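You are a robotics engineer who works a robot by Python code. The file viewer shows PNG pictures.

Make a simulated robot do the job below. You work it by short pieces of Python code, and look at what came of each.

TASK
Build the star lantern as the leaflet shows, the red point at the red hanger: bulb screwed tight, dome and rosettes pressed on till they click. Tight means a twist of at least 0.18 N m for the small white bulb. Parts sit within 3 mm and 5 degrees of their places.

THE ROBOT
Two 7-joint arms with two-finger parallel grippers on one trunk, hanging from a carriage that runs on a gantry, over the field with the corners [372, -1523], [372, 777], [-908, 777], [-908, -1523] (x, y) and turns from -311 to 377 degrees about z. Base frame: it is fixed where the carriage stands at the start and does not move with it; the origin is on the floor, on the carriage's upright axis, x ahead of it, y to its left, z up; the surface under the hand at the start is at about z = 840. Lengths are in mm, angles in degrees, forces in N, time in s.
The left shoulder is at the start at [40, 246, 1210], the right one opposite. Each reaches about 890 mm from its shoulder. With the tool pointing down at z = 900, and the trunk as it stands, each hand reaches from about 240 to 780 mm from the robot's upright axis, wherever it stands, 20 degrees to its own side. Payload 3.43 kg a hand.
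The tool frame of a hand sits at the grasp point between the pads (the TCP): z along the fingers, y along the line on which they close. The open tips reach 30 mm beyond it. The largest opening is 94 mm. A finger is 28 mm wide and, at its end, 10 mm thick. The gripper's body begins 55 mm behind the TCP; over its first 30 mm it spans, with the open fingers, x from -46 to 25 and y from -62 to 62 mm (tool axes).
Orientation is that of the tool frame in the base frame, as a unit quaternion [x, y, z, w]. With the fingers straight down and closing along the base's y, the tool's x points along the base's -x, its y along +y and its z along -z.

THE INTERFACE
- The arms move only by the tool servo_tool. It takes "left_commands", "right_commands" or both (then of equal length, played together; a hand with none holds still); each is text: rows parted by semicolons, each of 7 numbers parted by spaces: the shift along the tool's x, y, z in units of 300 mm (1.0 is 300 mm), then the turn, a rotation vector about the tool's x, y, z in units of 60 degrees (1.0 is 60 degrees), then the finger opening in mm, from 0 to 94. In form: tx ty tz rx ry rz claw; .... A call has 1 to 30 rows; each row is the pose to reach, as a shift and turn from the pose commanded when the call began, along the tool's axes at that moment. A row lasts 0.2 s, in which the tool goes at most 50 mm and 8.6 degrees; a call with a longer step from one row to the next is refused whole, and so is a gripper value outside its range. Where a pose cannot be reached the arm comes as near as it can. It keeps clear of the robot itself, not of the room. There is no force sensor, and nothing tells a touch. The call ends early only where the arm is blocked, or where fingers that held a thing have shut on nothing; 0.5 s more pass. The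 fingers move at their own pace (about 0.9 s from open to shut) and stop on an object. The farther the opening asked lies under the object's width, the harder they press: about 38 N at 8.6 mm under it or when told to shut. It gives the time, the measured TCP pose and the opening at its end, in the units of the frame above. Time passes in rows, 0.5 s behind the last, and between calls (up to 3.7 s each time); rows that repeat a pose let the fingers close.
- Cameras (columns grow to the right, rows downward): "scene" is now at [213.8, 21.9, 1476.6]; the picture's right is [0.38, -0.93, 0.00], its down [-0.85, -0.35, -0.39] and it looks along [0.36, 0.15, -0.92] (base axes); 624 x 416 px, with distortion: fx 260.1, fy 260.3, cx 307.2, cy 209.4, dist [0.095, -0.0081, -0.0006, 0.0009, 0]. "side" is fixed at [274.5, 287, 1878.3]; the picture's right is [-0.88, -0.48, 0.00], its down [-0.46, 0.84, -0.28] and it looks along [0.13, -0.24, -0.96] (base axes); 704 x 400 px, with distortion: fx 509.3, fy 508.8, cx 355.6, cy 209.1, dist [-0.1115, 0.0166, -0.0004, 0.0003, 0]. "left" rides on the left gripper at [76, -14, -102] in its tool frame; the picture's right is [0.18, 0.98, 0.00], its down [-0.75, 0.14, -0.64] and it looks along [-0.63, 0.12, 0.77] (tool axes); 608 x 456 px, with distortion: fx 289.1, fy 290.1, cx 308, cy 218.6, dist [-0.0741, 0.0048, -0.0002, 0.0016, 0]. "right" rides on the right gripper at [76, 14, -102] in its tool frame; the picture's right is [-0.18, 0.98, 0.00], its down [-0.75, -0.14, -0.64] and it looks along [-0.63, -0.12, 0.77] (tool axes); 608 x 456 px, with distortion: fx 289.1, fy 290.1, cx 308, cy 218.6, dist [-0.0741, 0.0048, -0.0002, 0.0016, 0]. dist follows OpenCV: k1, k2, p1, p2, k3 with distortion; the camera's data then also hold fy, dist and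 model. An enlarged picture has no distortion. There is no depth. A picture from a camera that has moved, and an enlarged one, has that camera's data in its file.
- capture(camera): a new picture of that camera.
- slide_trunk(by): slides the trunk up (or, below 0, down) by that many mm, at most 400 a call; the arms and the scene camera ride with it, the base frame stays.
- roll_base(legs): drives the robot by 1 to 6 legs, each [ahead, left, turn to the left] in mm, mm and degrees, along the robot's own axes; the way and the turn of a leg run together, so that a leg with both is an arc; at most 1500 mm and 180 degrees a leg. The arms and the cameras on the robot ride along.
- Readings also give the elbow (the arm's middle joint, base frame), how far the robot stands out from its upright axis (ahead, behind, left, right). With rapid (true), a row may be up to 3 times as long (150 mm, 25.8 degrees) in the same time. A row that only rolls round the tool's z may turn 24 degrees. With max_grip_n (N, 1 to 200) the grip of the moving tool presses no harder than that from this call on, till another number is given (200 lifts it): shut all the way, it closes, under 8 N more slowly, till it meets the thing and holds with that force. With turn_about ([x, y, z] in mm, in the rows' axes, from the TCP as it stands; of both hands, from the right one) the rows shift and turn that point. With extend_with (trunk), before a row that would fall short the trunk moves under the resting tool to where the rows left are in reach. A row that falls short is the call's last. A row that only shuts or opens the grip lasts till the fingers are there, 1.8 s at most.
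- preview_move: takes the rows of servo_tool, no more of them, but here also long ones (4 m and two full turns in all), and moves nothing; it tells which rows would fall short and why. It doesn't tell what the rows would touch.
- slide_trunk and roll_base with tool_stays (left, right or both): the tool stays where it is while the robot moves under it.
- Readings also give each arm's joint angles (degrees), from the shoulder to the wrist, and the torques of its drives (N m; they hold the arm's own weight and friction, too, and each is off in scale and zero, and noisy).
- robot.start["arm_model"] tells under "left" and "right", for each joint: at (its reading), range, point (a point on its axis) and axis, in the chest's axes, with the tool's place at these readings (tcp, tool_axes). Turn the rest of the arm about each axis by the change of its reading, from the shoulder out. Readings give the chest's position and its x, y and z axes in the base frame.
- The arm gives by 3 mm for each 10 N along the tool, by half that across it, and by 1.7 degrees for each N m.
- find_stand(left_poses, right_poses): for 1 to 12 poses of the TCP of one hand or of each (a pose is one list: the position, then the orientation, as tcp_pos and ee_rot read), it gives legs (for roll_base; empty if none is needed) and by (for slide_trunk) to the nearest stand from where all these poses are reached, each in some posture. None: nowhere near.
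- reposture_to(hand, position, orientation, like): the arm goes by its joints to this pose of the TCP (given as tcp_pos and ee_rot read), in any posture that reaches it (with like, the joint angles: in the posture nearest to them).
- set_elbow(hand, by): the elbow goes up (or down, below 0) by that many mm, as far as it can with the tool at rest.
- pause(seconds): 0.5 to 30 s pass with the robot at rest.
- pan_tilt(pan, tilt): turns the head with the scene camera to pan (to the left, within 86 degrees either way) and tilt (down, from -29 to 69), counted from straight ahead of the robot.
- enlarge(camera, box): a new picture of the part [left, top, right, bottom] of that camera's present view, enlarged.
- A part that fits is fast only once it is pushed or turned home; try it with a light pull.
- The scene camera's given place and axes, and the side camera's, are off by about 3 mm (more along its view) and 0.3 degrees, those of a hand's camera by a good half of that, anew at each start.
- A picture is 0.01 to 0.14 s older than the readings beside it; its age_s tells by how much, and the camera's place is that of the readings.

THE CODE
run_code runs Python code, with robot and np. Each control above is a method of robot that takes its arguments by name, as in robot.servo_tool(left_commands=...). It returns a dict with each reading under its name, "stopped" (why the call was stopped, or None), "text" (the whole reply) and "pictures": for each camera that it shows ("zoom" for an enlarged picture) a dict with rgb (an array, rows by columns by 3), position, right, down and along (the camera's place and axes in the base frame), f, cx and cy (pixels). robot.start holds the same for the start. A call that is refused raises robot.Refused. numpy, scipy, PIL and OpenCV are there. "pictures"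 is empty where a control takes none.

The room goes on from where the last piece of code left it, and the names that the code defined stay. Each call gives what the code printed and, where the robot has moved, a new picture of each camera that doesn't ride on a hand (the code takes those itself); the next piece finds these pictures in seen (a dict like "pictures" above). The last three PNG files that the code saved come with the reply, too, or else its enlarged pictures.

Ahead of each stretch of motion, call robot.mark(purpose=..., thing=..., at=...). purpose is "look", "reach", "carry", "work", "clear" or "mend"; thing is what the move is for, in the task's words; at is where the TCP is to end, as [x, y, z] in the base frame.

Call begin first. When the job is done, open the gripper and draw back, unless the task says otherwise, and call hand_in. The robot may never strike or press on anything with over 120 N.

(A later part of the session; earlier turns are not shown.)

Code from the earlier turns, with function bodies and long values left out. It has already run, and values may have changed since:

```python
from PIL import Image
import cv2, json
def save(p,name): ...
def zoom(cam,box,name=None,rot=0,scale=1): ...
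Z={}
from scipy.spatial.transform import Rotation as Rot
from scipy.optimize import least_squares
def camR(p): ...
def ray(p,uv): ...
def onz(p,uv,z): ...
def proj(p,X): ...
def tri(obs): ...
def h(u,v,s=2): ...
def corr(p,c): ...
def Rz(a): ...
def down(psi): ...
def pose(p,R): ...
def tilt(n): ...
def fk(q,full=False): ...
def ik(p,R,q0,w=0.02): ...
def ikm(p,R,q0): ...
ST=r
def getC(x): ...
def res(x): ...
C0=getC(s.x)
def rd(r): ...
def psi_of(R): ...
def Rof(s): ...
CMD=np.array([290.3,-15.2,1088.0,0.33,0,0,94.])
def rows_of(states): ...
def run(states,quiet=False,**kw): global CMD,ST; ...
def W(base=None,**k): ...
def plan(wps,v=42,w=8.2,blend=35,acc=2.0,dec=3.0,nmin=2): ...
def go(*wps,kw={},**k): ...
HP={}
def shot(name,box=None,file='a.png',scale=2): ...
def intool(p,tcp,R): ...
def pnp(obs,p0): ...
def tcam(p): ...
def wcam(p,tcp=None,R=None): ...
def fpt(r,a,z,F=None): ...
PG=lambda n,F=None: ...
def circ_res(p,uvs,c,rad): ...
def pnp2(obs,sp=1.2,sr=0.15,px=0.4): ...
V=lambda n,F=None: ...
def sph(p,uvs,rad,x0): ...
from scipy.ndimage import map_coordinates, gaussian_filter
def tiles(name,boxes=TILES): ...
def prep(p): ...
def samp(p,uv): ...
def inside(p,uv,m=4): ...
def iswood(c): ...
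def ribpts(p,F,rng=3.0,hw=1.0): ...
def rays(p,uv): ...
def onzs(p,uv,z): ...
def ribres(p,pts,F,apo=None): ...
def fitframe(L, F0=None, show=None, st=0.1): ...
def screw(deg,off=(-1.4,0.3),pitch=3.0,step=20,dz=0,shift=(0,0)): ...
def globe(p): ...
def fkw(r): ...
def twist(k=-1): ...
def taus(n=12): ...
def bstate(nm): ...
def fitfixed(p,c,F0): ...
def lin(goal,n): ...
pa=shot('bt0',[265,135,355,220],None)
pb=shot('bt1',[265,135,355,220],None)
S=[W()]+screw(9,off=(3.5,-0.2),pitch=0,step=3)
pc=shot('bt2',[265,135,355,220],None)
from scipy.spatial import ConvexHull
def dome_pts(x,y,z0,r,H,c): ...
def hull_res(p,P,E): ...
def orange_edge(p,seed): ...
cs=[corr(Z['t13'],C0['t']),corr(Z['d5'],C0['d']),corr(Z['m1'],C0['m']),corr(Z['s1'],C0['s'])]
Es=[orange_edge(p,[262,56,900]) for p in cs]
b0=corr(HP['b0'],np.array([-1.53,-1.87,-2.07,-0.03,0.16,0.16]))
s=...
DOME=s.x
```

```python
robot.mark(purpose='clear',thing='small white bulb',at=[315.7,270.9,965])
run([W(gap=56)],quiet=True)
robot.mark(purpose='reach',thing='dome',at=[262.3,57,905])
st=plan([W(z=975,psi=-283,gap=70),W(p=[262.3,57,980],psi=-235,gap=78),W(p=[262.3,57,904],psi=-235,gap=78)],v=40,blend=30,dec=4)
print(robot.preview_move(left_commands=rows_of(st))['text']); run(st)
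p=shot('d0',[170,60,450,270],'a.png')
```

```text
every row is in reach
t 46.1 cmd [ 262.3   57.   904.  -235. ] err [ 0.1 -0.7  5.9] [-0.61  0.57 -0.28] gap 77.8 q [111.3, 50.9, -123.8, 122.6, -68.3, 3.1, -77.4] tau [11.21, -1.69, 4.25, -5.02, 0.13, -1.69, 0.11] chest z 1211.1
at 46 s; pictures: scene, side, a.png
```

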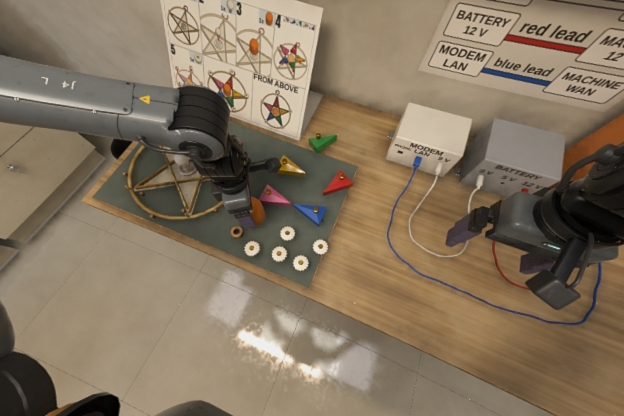

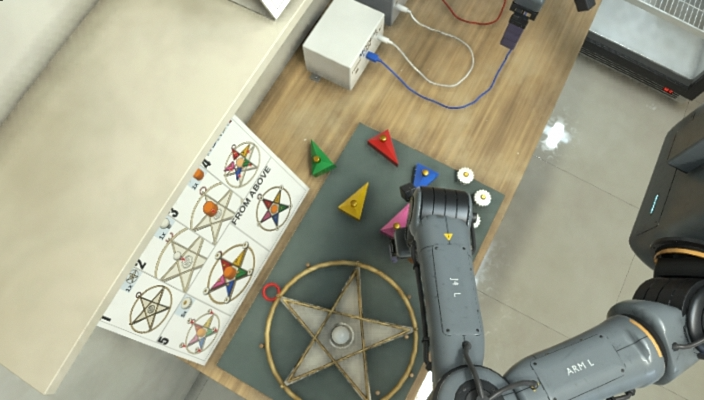

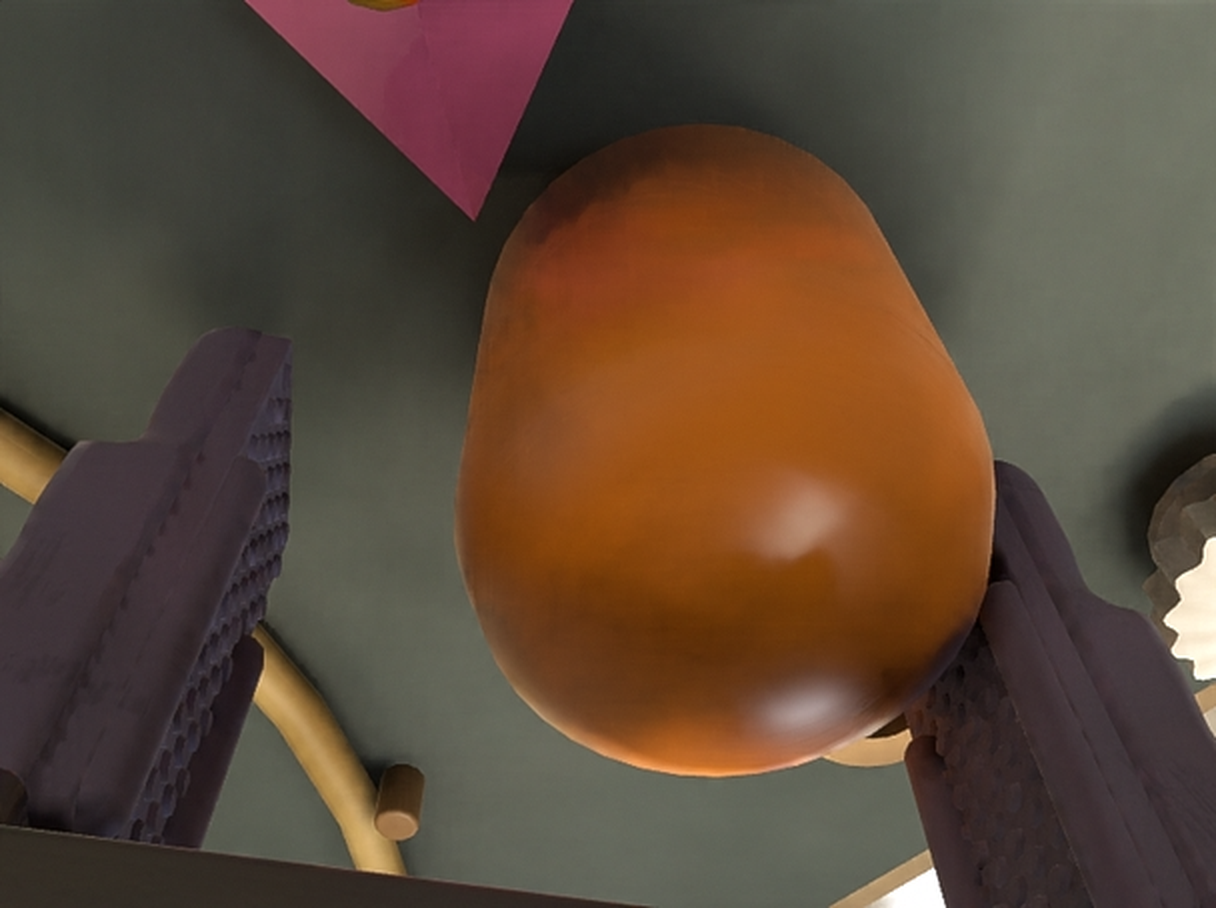

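```python
print(np.array(st)[:,[0,1,2,3,6]])
Z['t14']=zoom('scene',[225,185,275,230],'b.png',scale=2); shot('d0f',None,'a.png')
tcp,R=rd(ST); w=wcam(p,tcp,R); T=corr(Z['t14'],C0['t'])
E1=np.array([h(*u) for u in [(710,124),(640,135),(570,168),(520,215),(490,280),(470,400),(455,510),(470,600),(520,695),(600,752),(720,777),(820,755),(900,712),(960,645),(993,540),(993,460),(950,355),(880,230),(840,175),(780,137)]])
def dome6(x):
    P=dome_pts(0,0,0,*DOME[2:]); return P@Rot.from_rotvec(np.radians([x[3],x[4],0])).as_matrix().T+x[:3]
s=least_squares(lambda x:hull_res(w,dome6(x),E1),[255,52,851,0,0],diff_step=1e-4,x_scale=1); print(s.x,np.abs(s.fun).max())
s=least_squares(lambda x:hull_res(w,dome6(x),E1),[255,52,851,1,1]); print(s.x,np.abs(s.fun).max(), R.T@(s.x[:3]-tcp))
print('pink corner',onz(w,h(475,220),871.3))
```

```text
[[ 315.73  270.93  923.64 -288.89   58.23]
 [ 315.59  270.36  952.74 -285.43   64.92]
 [ 309.87  247.48  975.19 -277.78   70.8 ]
 [ 301.06  212.18  976.37 -269.82   72.2 ]
 [ 292.19  176.69  977.2  -261.86   73.52]
 [ 283.33  141.2   978.03 -253.89   74.85]
 [ 274.47  105.72  978.86 -245.93   76.18]
 [ 265.62   70.28  976.48 -237.98   77.5 ]
 [ 262.3    57.    947.7  -235.     78.  ]
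 [ 262.3    57.    923.42 -235.     78.  ]
 [ 262.3    57.    908.86 -235.     78.  ]
 [ 262.3    57.    904.   -235.     78.  ]]
[259.36  42.58 851.35   0.4    0.7 ] 0.4959068305072947
[259.36  42.58 851.35   0.4    0.7 ] 0.4959008319489357 [ 9.37  9.47 58.72]
pink corner [295.59  45.15 871.3 ]
at 46 s; pictures: b.png, a.png
```

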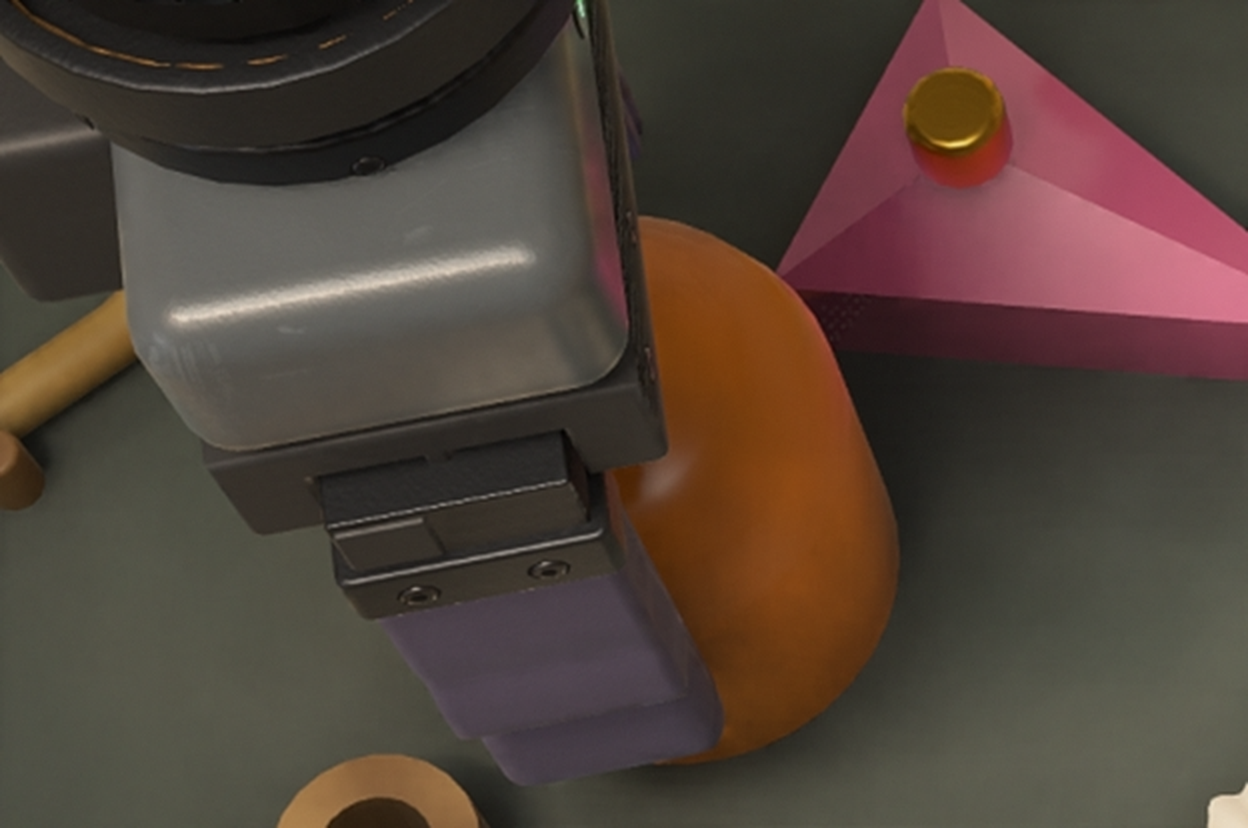

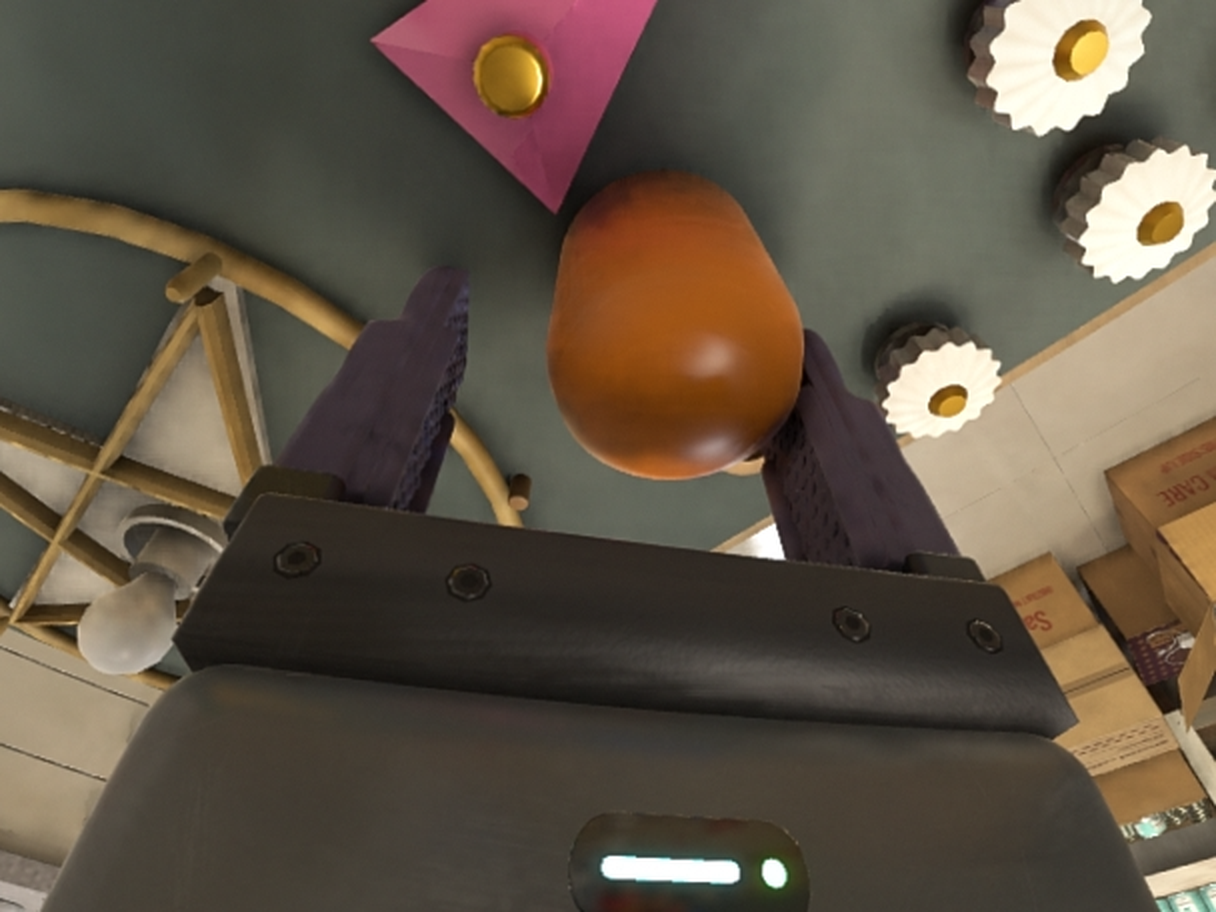

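```python
robot.mark(purpose='mend',thing='dome',at=[259.4,42.6,906])
run([W(z=909),W(z=914),W(z=915),W(p=[261.3,52,915]),W(p=[260,46,914]),W(p=[259.4,42.6,912]),W(p=[259.4,42.6,908]),W(p=[259.4,42.6,906])])
p=shot('d1',[170,60,450,270],'a.png')
def silfit(cam,model,x0,rngs=(3,1,.6),prior=None,show=None,thr=0.6):
    prep(cam); x=np.array(x0,float)
    for rng in rngs:
        P=model(x); uv=proj(cam,P); H=uv[ConvexHull(uv).vertices]; H=np.vstack([H,H[:1]]); S=np.r_[0,np.cumsum(np.linalg.norm(np.diff(H,axis=0),axis=1))]
        ss=np.linspace(0,S[-1],160,endpoint=False); at=lambda s:np.c_[np.interp(s%S[-1],S,H[:,0]),np.interp(s%S[-1],S,H[:,1])]
        Q=at(ss); T=at(ss+2)-at(ss-2); T/=np.linalg.norm(T,axis=1)[:,None]; N=np.c_[T[:,1],-T[:,0]]
        sc=cam['f']/((P.mean(0)-cam['position'])@np.array(cam['along'])); t=np.arange(-rng*sc,rng*sc,.25)
        U=Q[:,None]+N[:,None]*t[None,:,None]; g=np.linalg.norm(gaussian_filter(np.gradient(samp(cam,U),axis=1),(0,2,0)),axis=2)
        ok=(g.max(1)>thr)&inside(cam,U).all(1); E=U[np.arange(len(Q)),g.argmax(1)][ok]
        s=least_squares(lambda x:np.r_[hull_res(cam,model(x),E)/.15,prior(x) if prior else []],x+1e-3,loss='cauchy'); x=s.x
    return x,len(E),np.median(np.abs(s.fun[:len(E)]))*.15
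prep(p); w=wcam(p); x,n,m=silfit(w,dome6,[259.4,42.6,851.5,0,0]); print(x,n,m,Rof(CMD).T@(x[:3]-CMD[:3]))
```

```text
t 48.0 cmd [ 259.4   42.6  906.  -235. ] err [ 1.3  0.8 -0.2] [ 0.    0.   -0.18] gap 77.4 q [110.1, 48.7, -122.9, 123.4, -68.4, 1.7, -74.2] tau [16.0, -1.37, 7.12, -2.8, 0.01, -0.18, -0.09] chest z 1210.7
[259.54  43.32 851.03   0.34   0.34] 160 0.09704411525558311 [-0.51 -0.53 54.97]
at 48 s; pictures: scene, side, a.png
```

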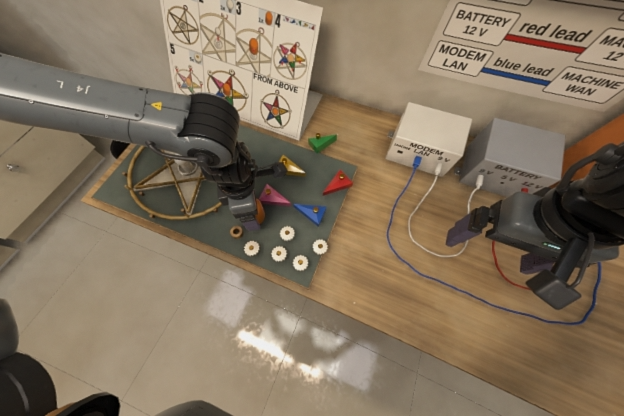

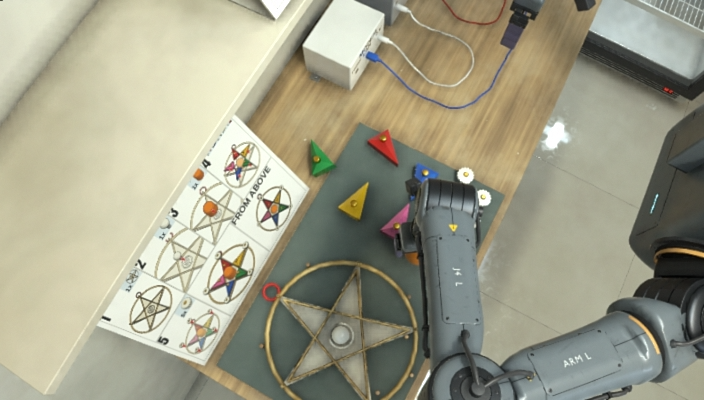

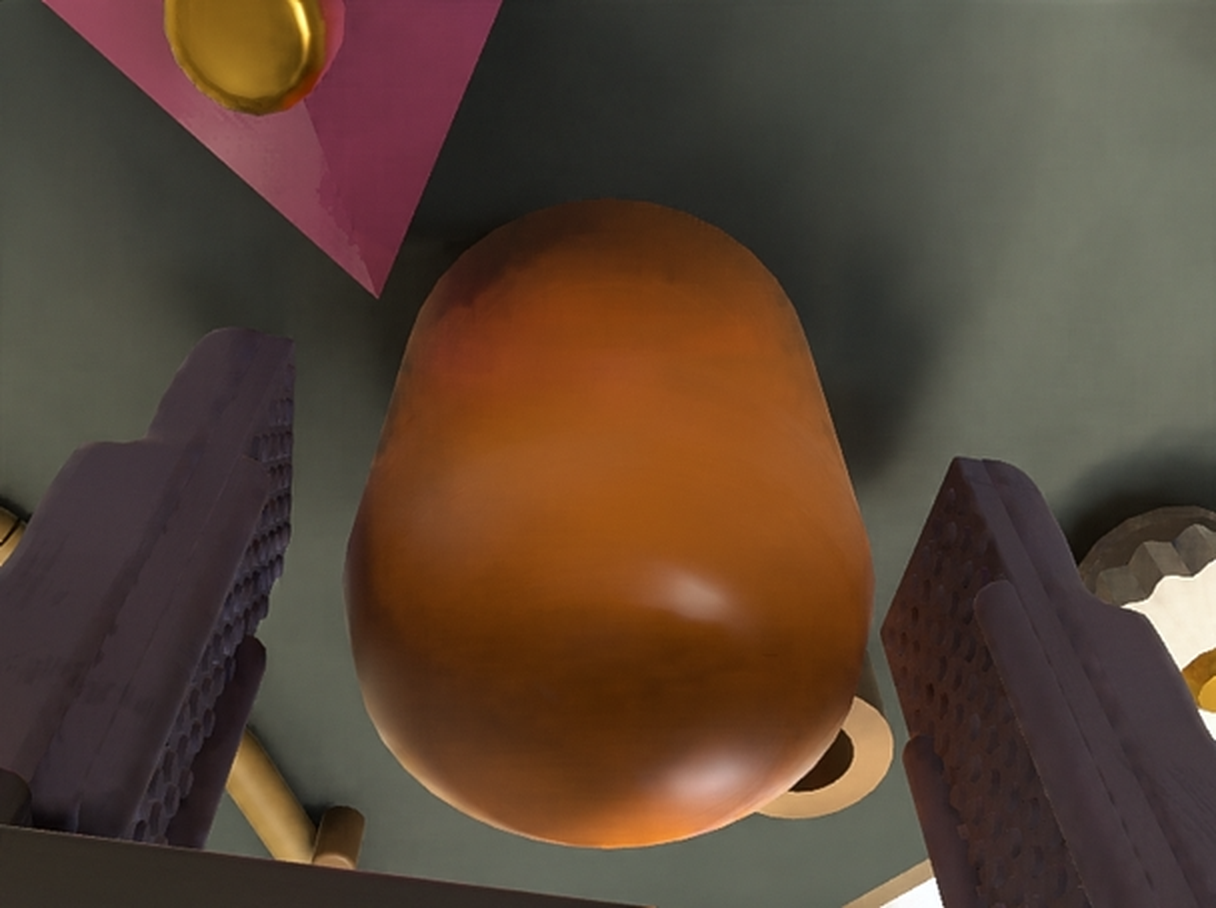

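```python
robot.mark(purpose='reach',thing='dome',at=[259.4,42.6,906])
r=run([W(gap=0)],max_grip_n=36); assert 53<r['left_finger_gap']<60
robot.mark(purpose='carry',thing='dome',at=[315,269.5,910])
go(W(z=995),W(p=[315.1,269.3,990],psi=-255),v=36,blend=35,dec=3.5)
L=tiles('D2'); x,cams_=fitframe(L,F0=np.array([315,269.5,-2.7]),st=5)
p=shot('d2',[170,60,450,270],'a.png'); prep(p); xd,n,m=silfit(wcam(p),dome6,[*CMD[:2],CMD[2]-55,0,0]); print(xd,n,m,Rof(CMD).T@(xd[:3]-CMD[:3]))
Z['t15']=zoom('scene',[150,115,225,185],'c.png',scale=2)
```

```text
t 49.3 cmd [ 259.4   42.6  906.  -235. ] err [ 1.3  0.8 -0.1] [ 0.    0.   -0.18] gap 56.6 q [110.2, 48.7, -122.9, 123.4, -68.4, 1.7, -74.2] tau [16.22, -1.36, 7.43, -3.41, -0.04, -0.2, -0.11] chest z 1210.7
t 52.1 cmd [ 315.1  269.3  990.  -255. ] err [ 0.8  2.2 -1.1] [-0.25  0.05 -0.05] gap 56.6 q [126.9, 67.2, -130.6, 97.6, -82.4, 12.7, -139.1] tau [14.19, -8.04, 8.48, -4.07, 0.01, -0.33, 0.01] chest z 1210.8
frame [315.42 266.62  -2.67] hand z 988.98 (-1.02) tilt [-0.17  0.07] n 184 med 0.011
[315.25 269.02 935.     1.39   0.69] 154 0.1163186196090666 [ 0.3  -0.07 55.  ]
at 52 s; pictures: scene, side, a.png, c.png
```

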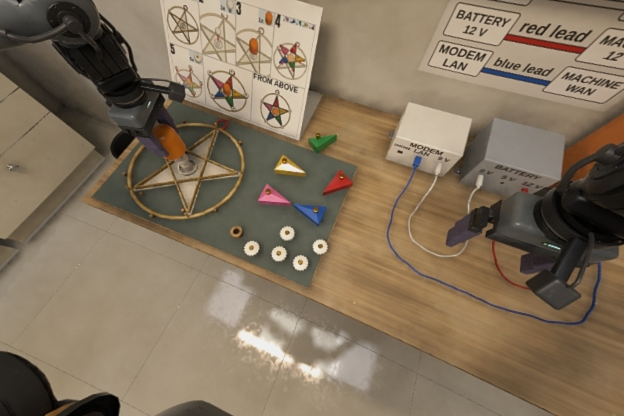

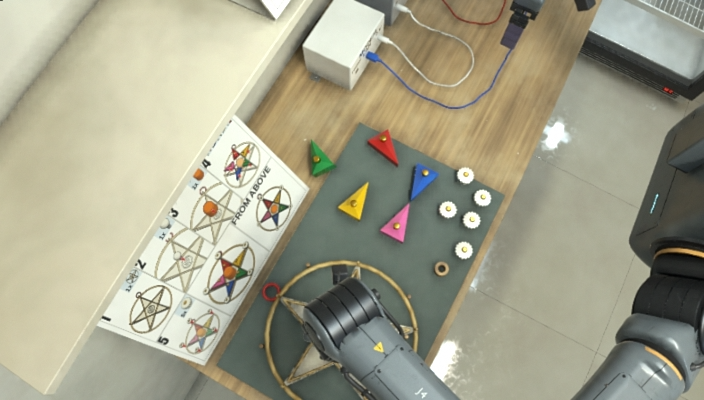

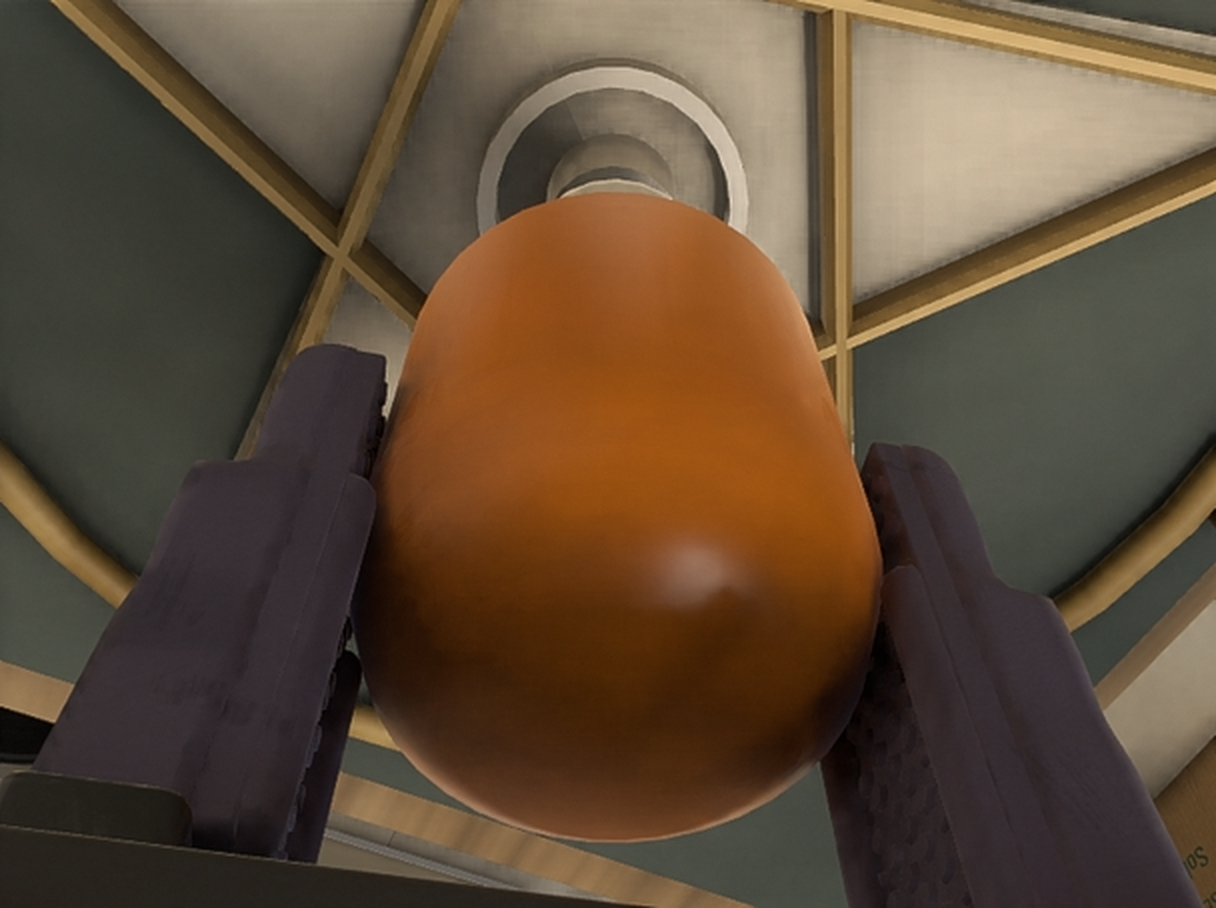

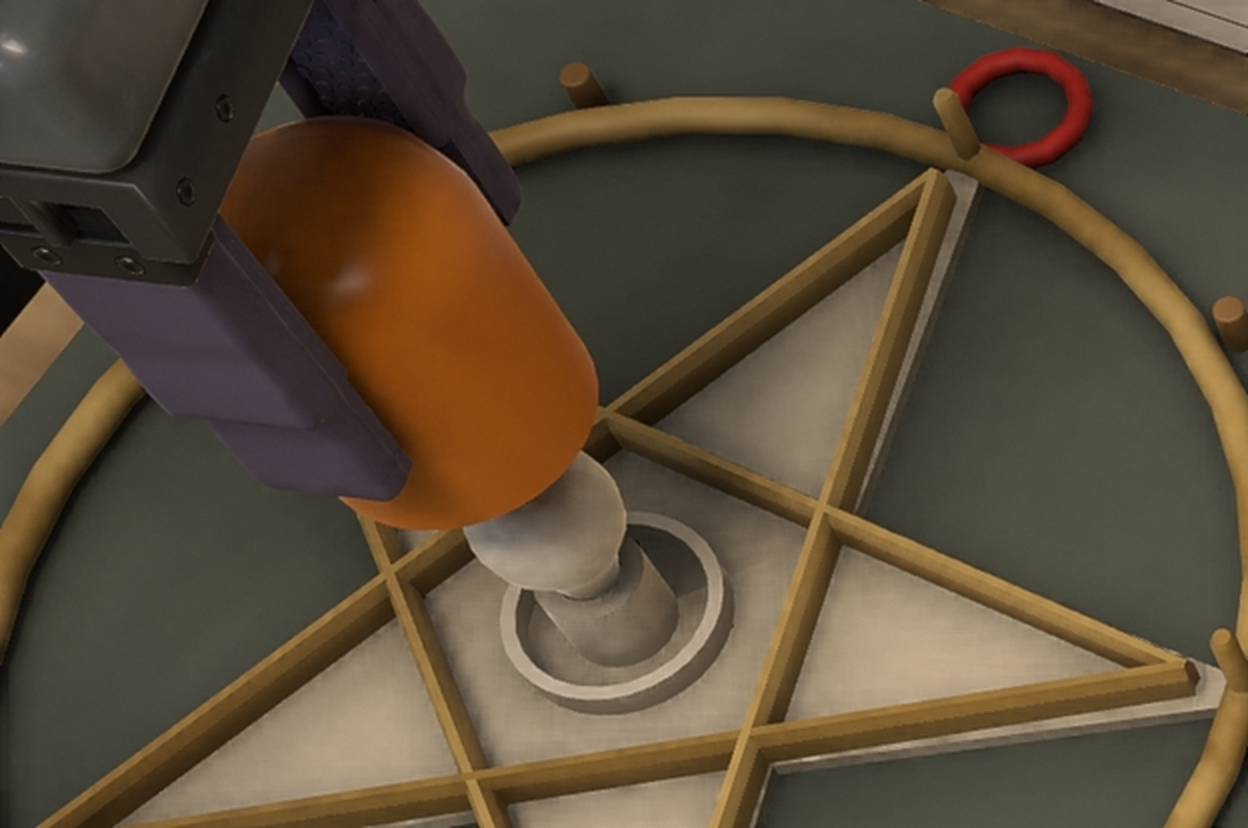

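```python
go(W(p=[314.7,268.2,921],tx=-.7,ty=-.4),v=22,dec=3)
def dstate(nm):
    L=tiles(nm); x,cams_=fitframe(L,F0=np.array([315,268,-2.7]),st=5)
    p=shot(nm+'z',[170,60,450,270],'a.png'); prep(p)
    w=wcam(p,CMD[:3]+[0,0,x[3]],Rot.from_rotvec(np.radians([x[4],x[5],0])).as_matrix()@Rof(CMD))
    xd,n,m=silfit(w,dome6,[*CMD[:2],CMD[2]+x[3]-55,0,0]); print('dome',xd,n,round(m,2),'frame-dome',x[:2]-xd[:2],'in hand z',CMD[2]+x[3]-xd[2])
    Z['t'+nm]=zoom('scene',[160,135,215,185],'c.png',scale=2); return x,xd
x,xd=dstate('D3')
```

```text
t 53.6 cmd [ 314.7  268.2  921.  -255. ] err [0.4 1.5 0.1] [-0.04 -0.19  0.12] gap 56.6 q [118.2, 68.1, -131.3, 97.6, -73.1, 8.6, -138.2] tau [15.03, -5.67, 8.08, -3.47, 0.08, -0.24, -0.03] chest z 1210.8
frame [315.71 267.88  -2.7 ] hand z 920.72 (-0.28) tilt [-0.03 -0.29] n 193 med 0.013
dome [315.54 267.21 865.72   0.48  -0.18] 157 0.1 frame-dome [0.17 0.67] in hand z 54.997117354908596
at 54 s; pictures: scene, side, a.png, c.png
```

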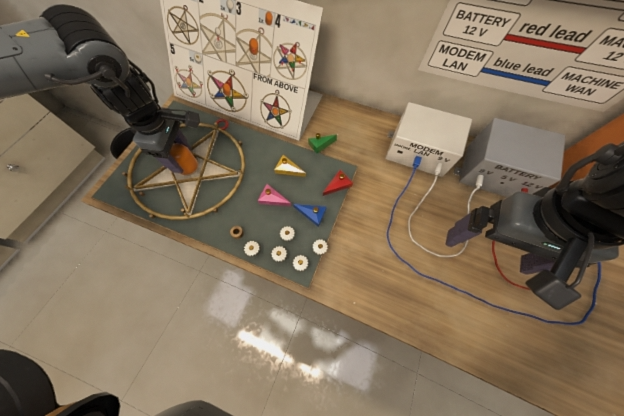

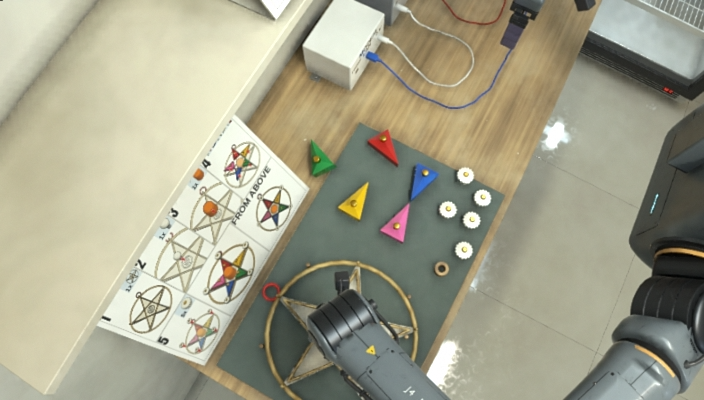

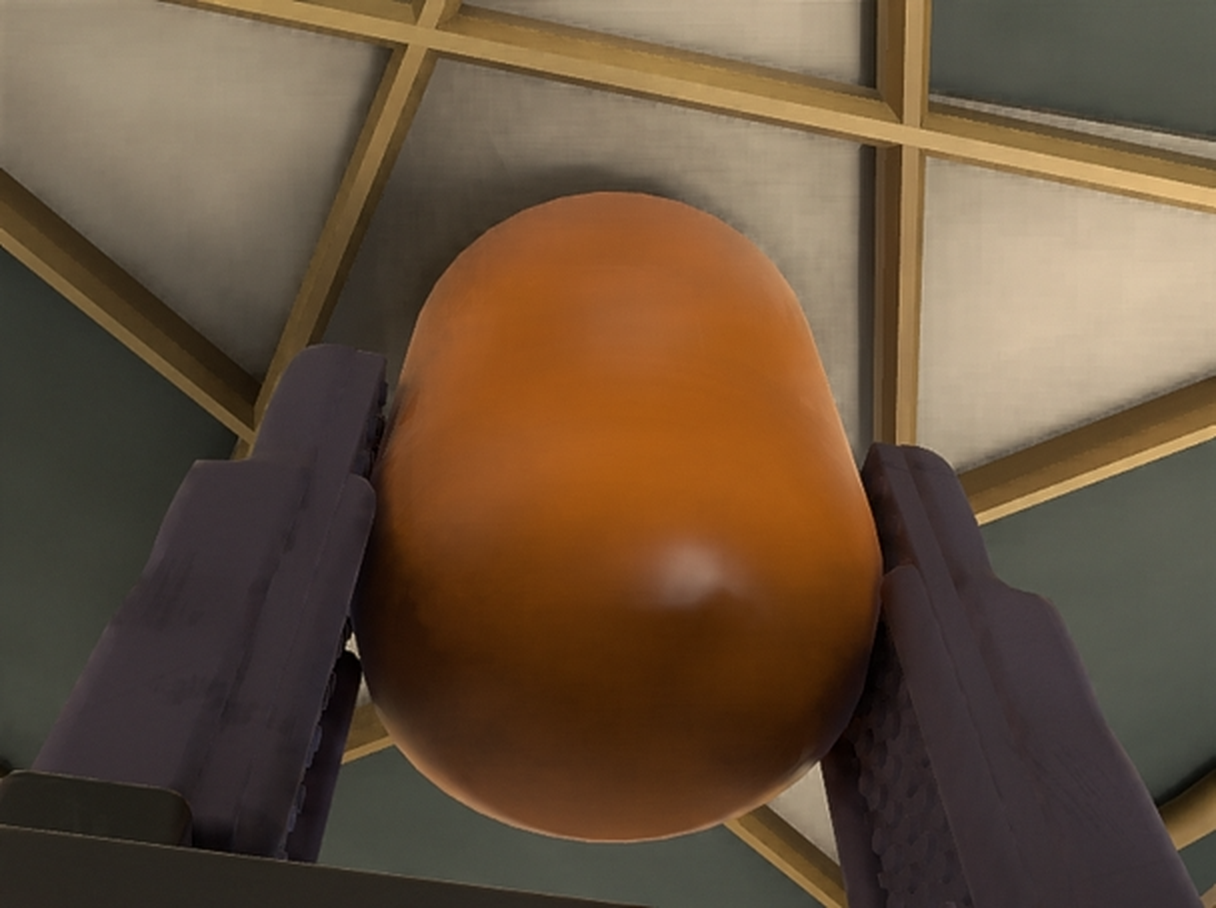

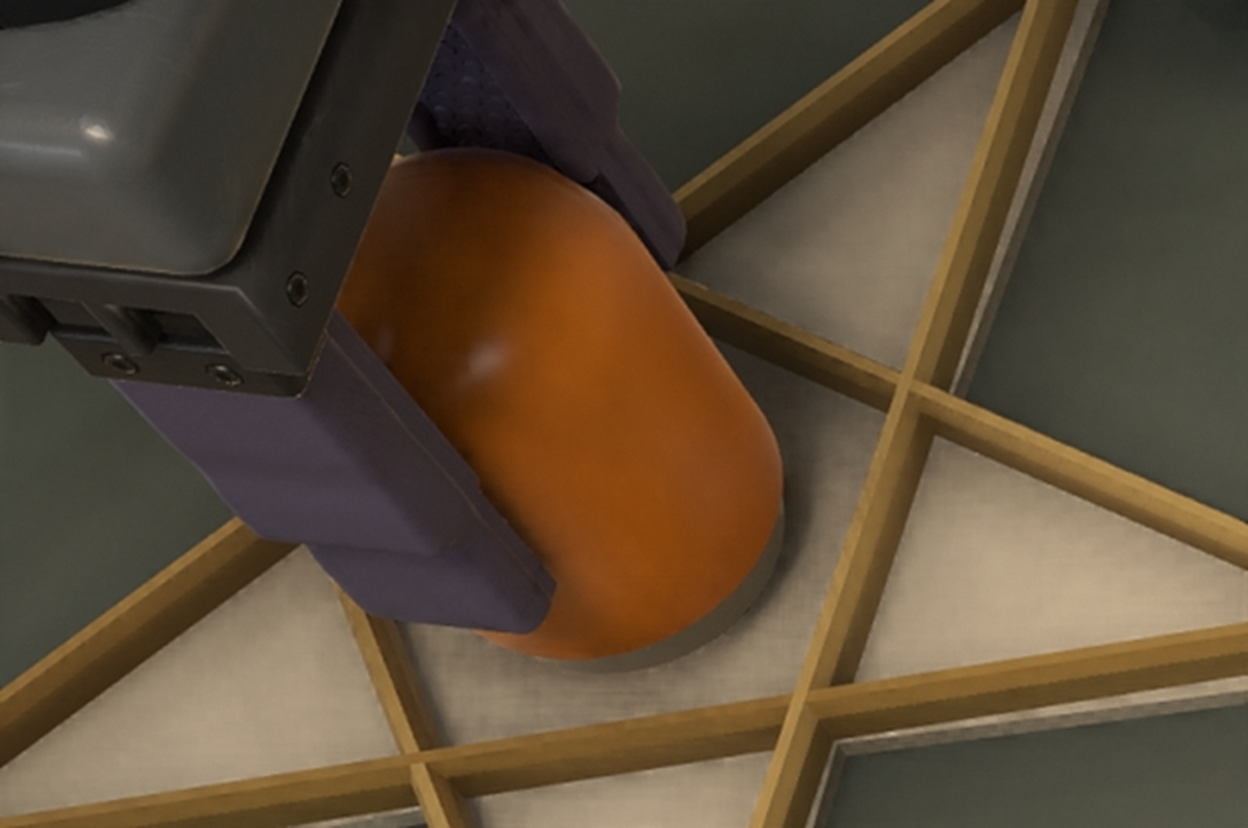

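```python
robot.mark(purpose='work',thing='dome',at=[314.9,268.8,910])
b=W(dx=.15,dy=.6)
run([W(b,z=z) for z in (918.5,916,913.5,911,908.5,906,904,902.5)])
x,xd=dstate('D4')
```

```text
t 55.3 cmd [ 314.85  268.8   902.5  -255.  ] err [1.15 0.   7.6 ] [ 0.15  0.25 -0.05] gap 56.6 q [114.8, 67.9, -129.3, 96.8, -72.5, 7.6, -138.4] tau [8.61, -4.23, 4.91, -2.96, 0.88, -0.74, -0.05] chest z 1211.6
frame [315.22 268.2   -2.65] hand z 909.16 (6.66) tilt [0.18 0.07] n 192 med 0.011
dome [315.28 268.12 854.16   0.82   0.27] 158 0.11 frame-dome [-0.05  0.08] in hand z 55.00928122628443
at 55 s; pictures: scene, side, a.png, c.png
```

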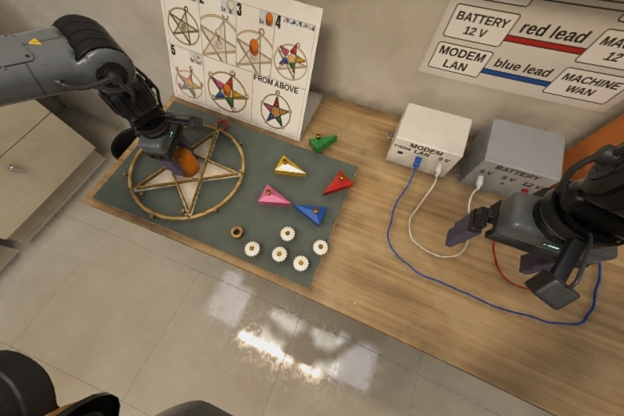

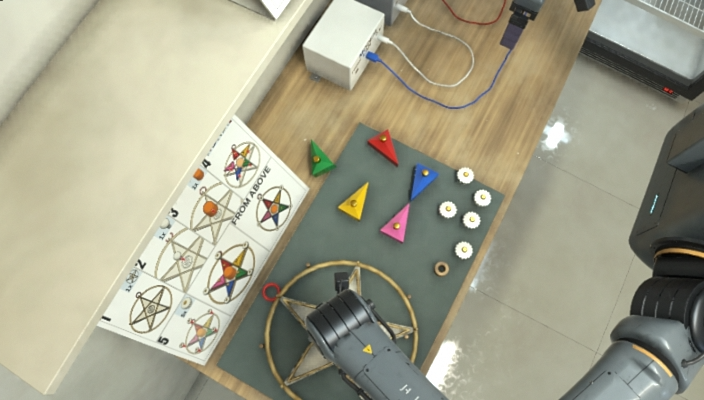

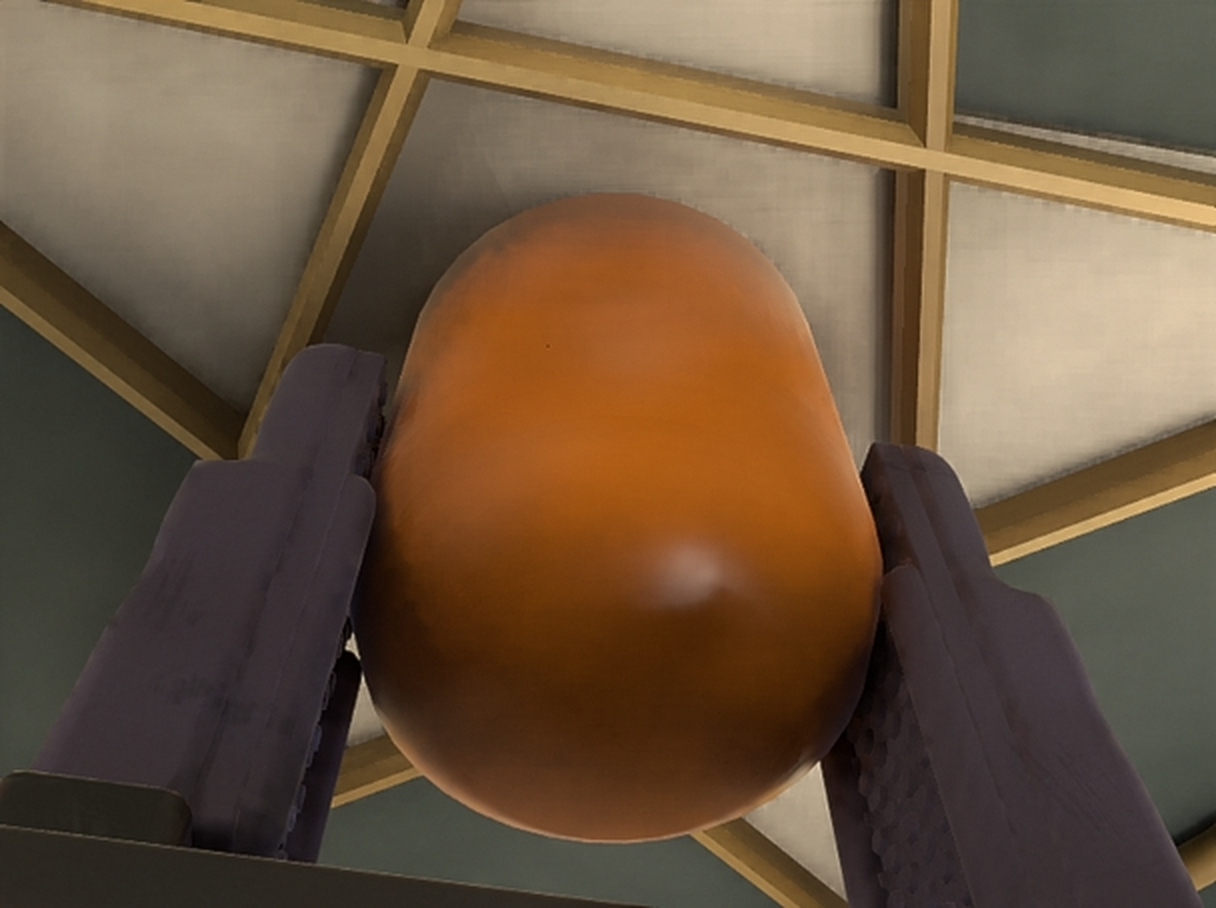

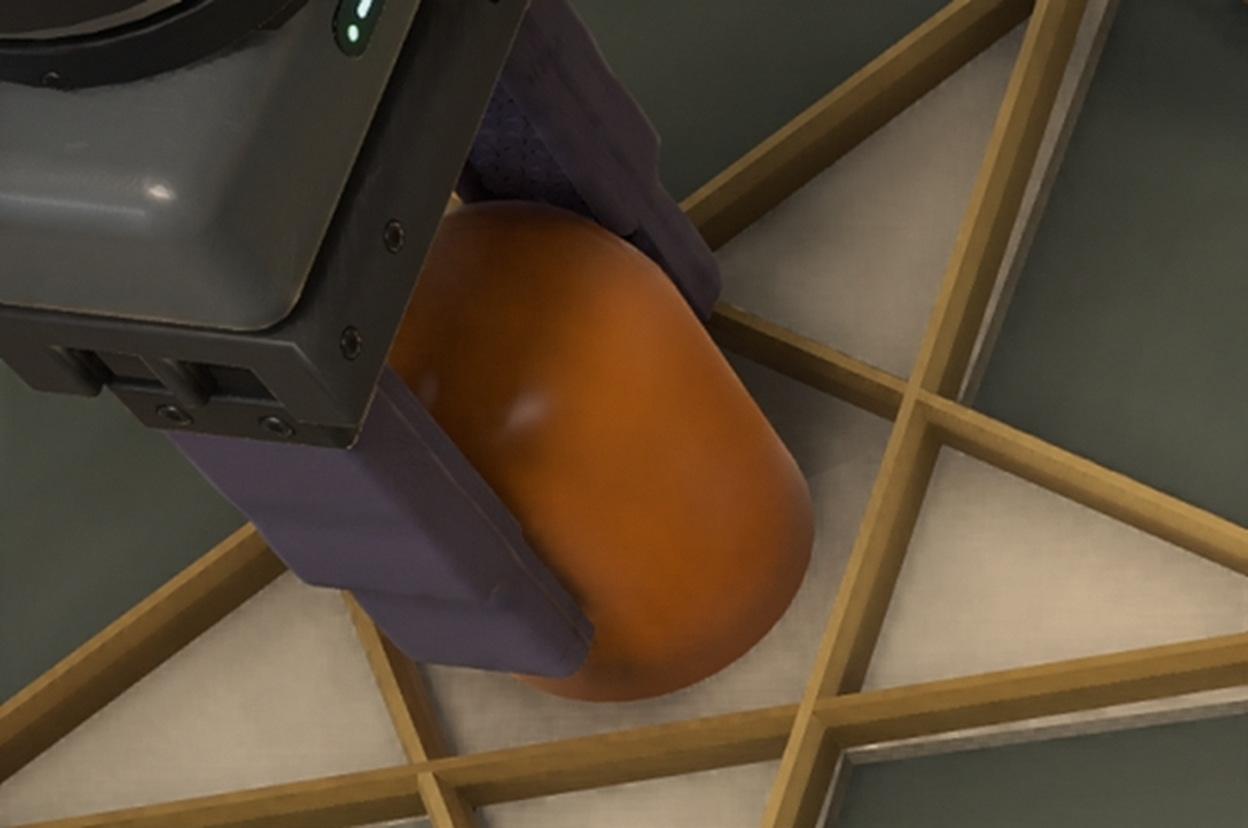

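```python
run([W(z=z) for z in (907,910.5,912.7)])
x,xd=dstate('D5')
```

```text
t 56.3 cmd [ 314.85  268.8   912.7  -255.  ] err [-0.45 -0.1  -0.5 ] [-0.02 -0.35  0.12] gap 56.6 q [115.2, 68.5, -129.1, 97.2, -72.7, 7.3, -138.6] tau [16.39, -5.29, 9.21, -3.4, -0.07, 0.08, -0.06] chest z 1209.7
frame [315.13 268.29  -2.65] hand z 909.18 (-3.52) tilt [0.24 0.17] n 194 med 0.014
dome [315.17 268.22 854.13   0.9    0.37] 158 0.11 frame-dome [-0.04  0.07] in hand z 55.04947525444982
at 56 s; pictures: scene, side, a.png, c.png
```

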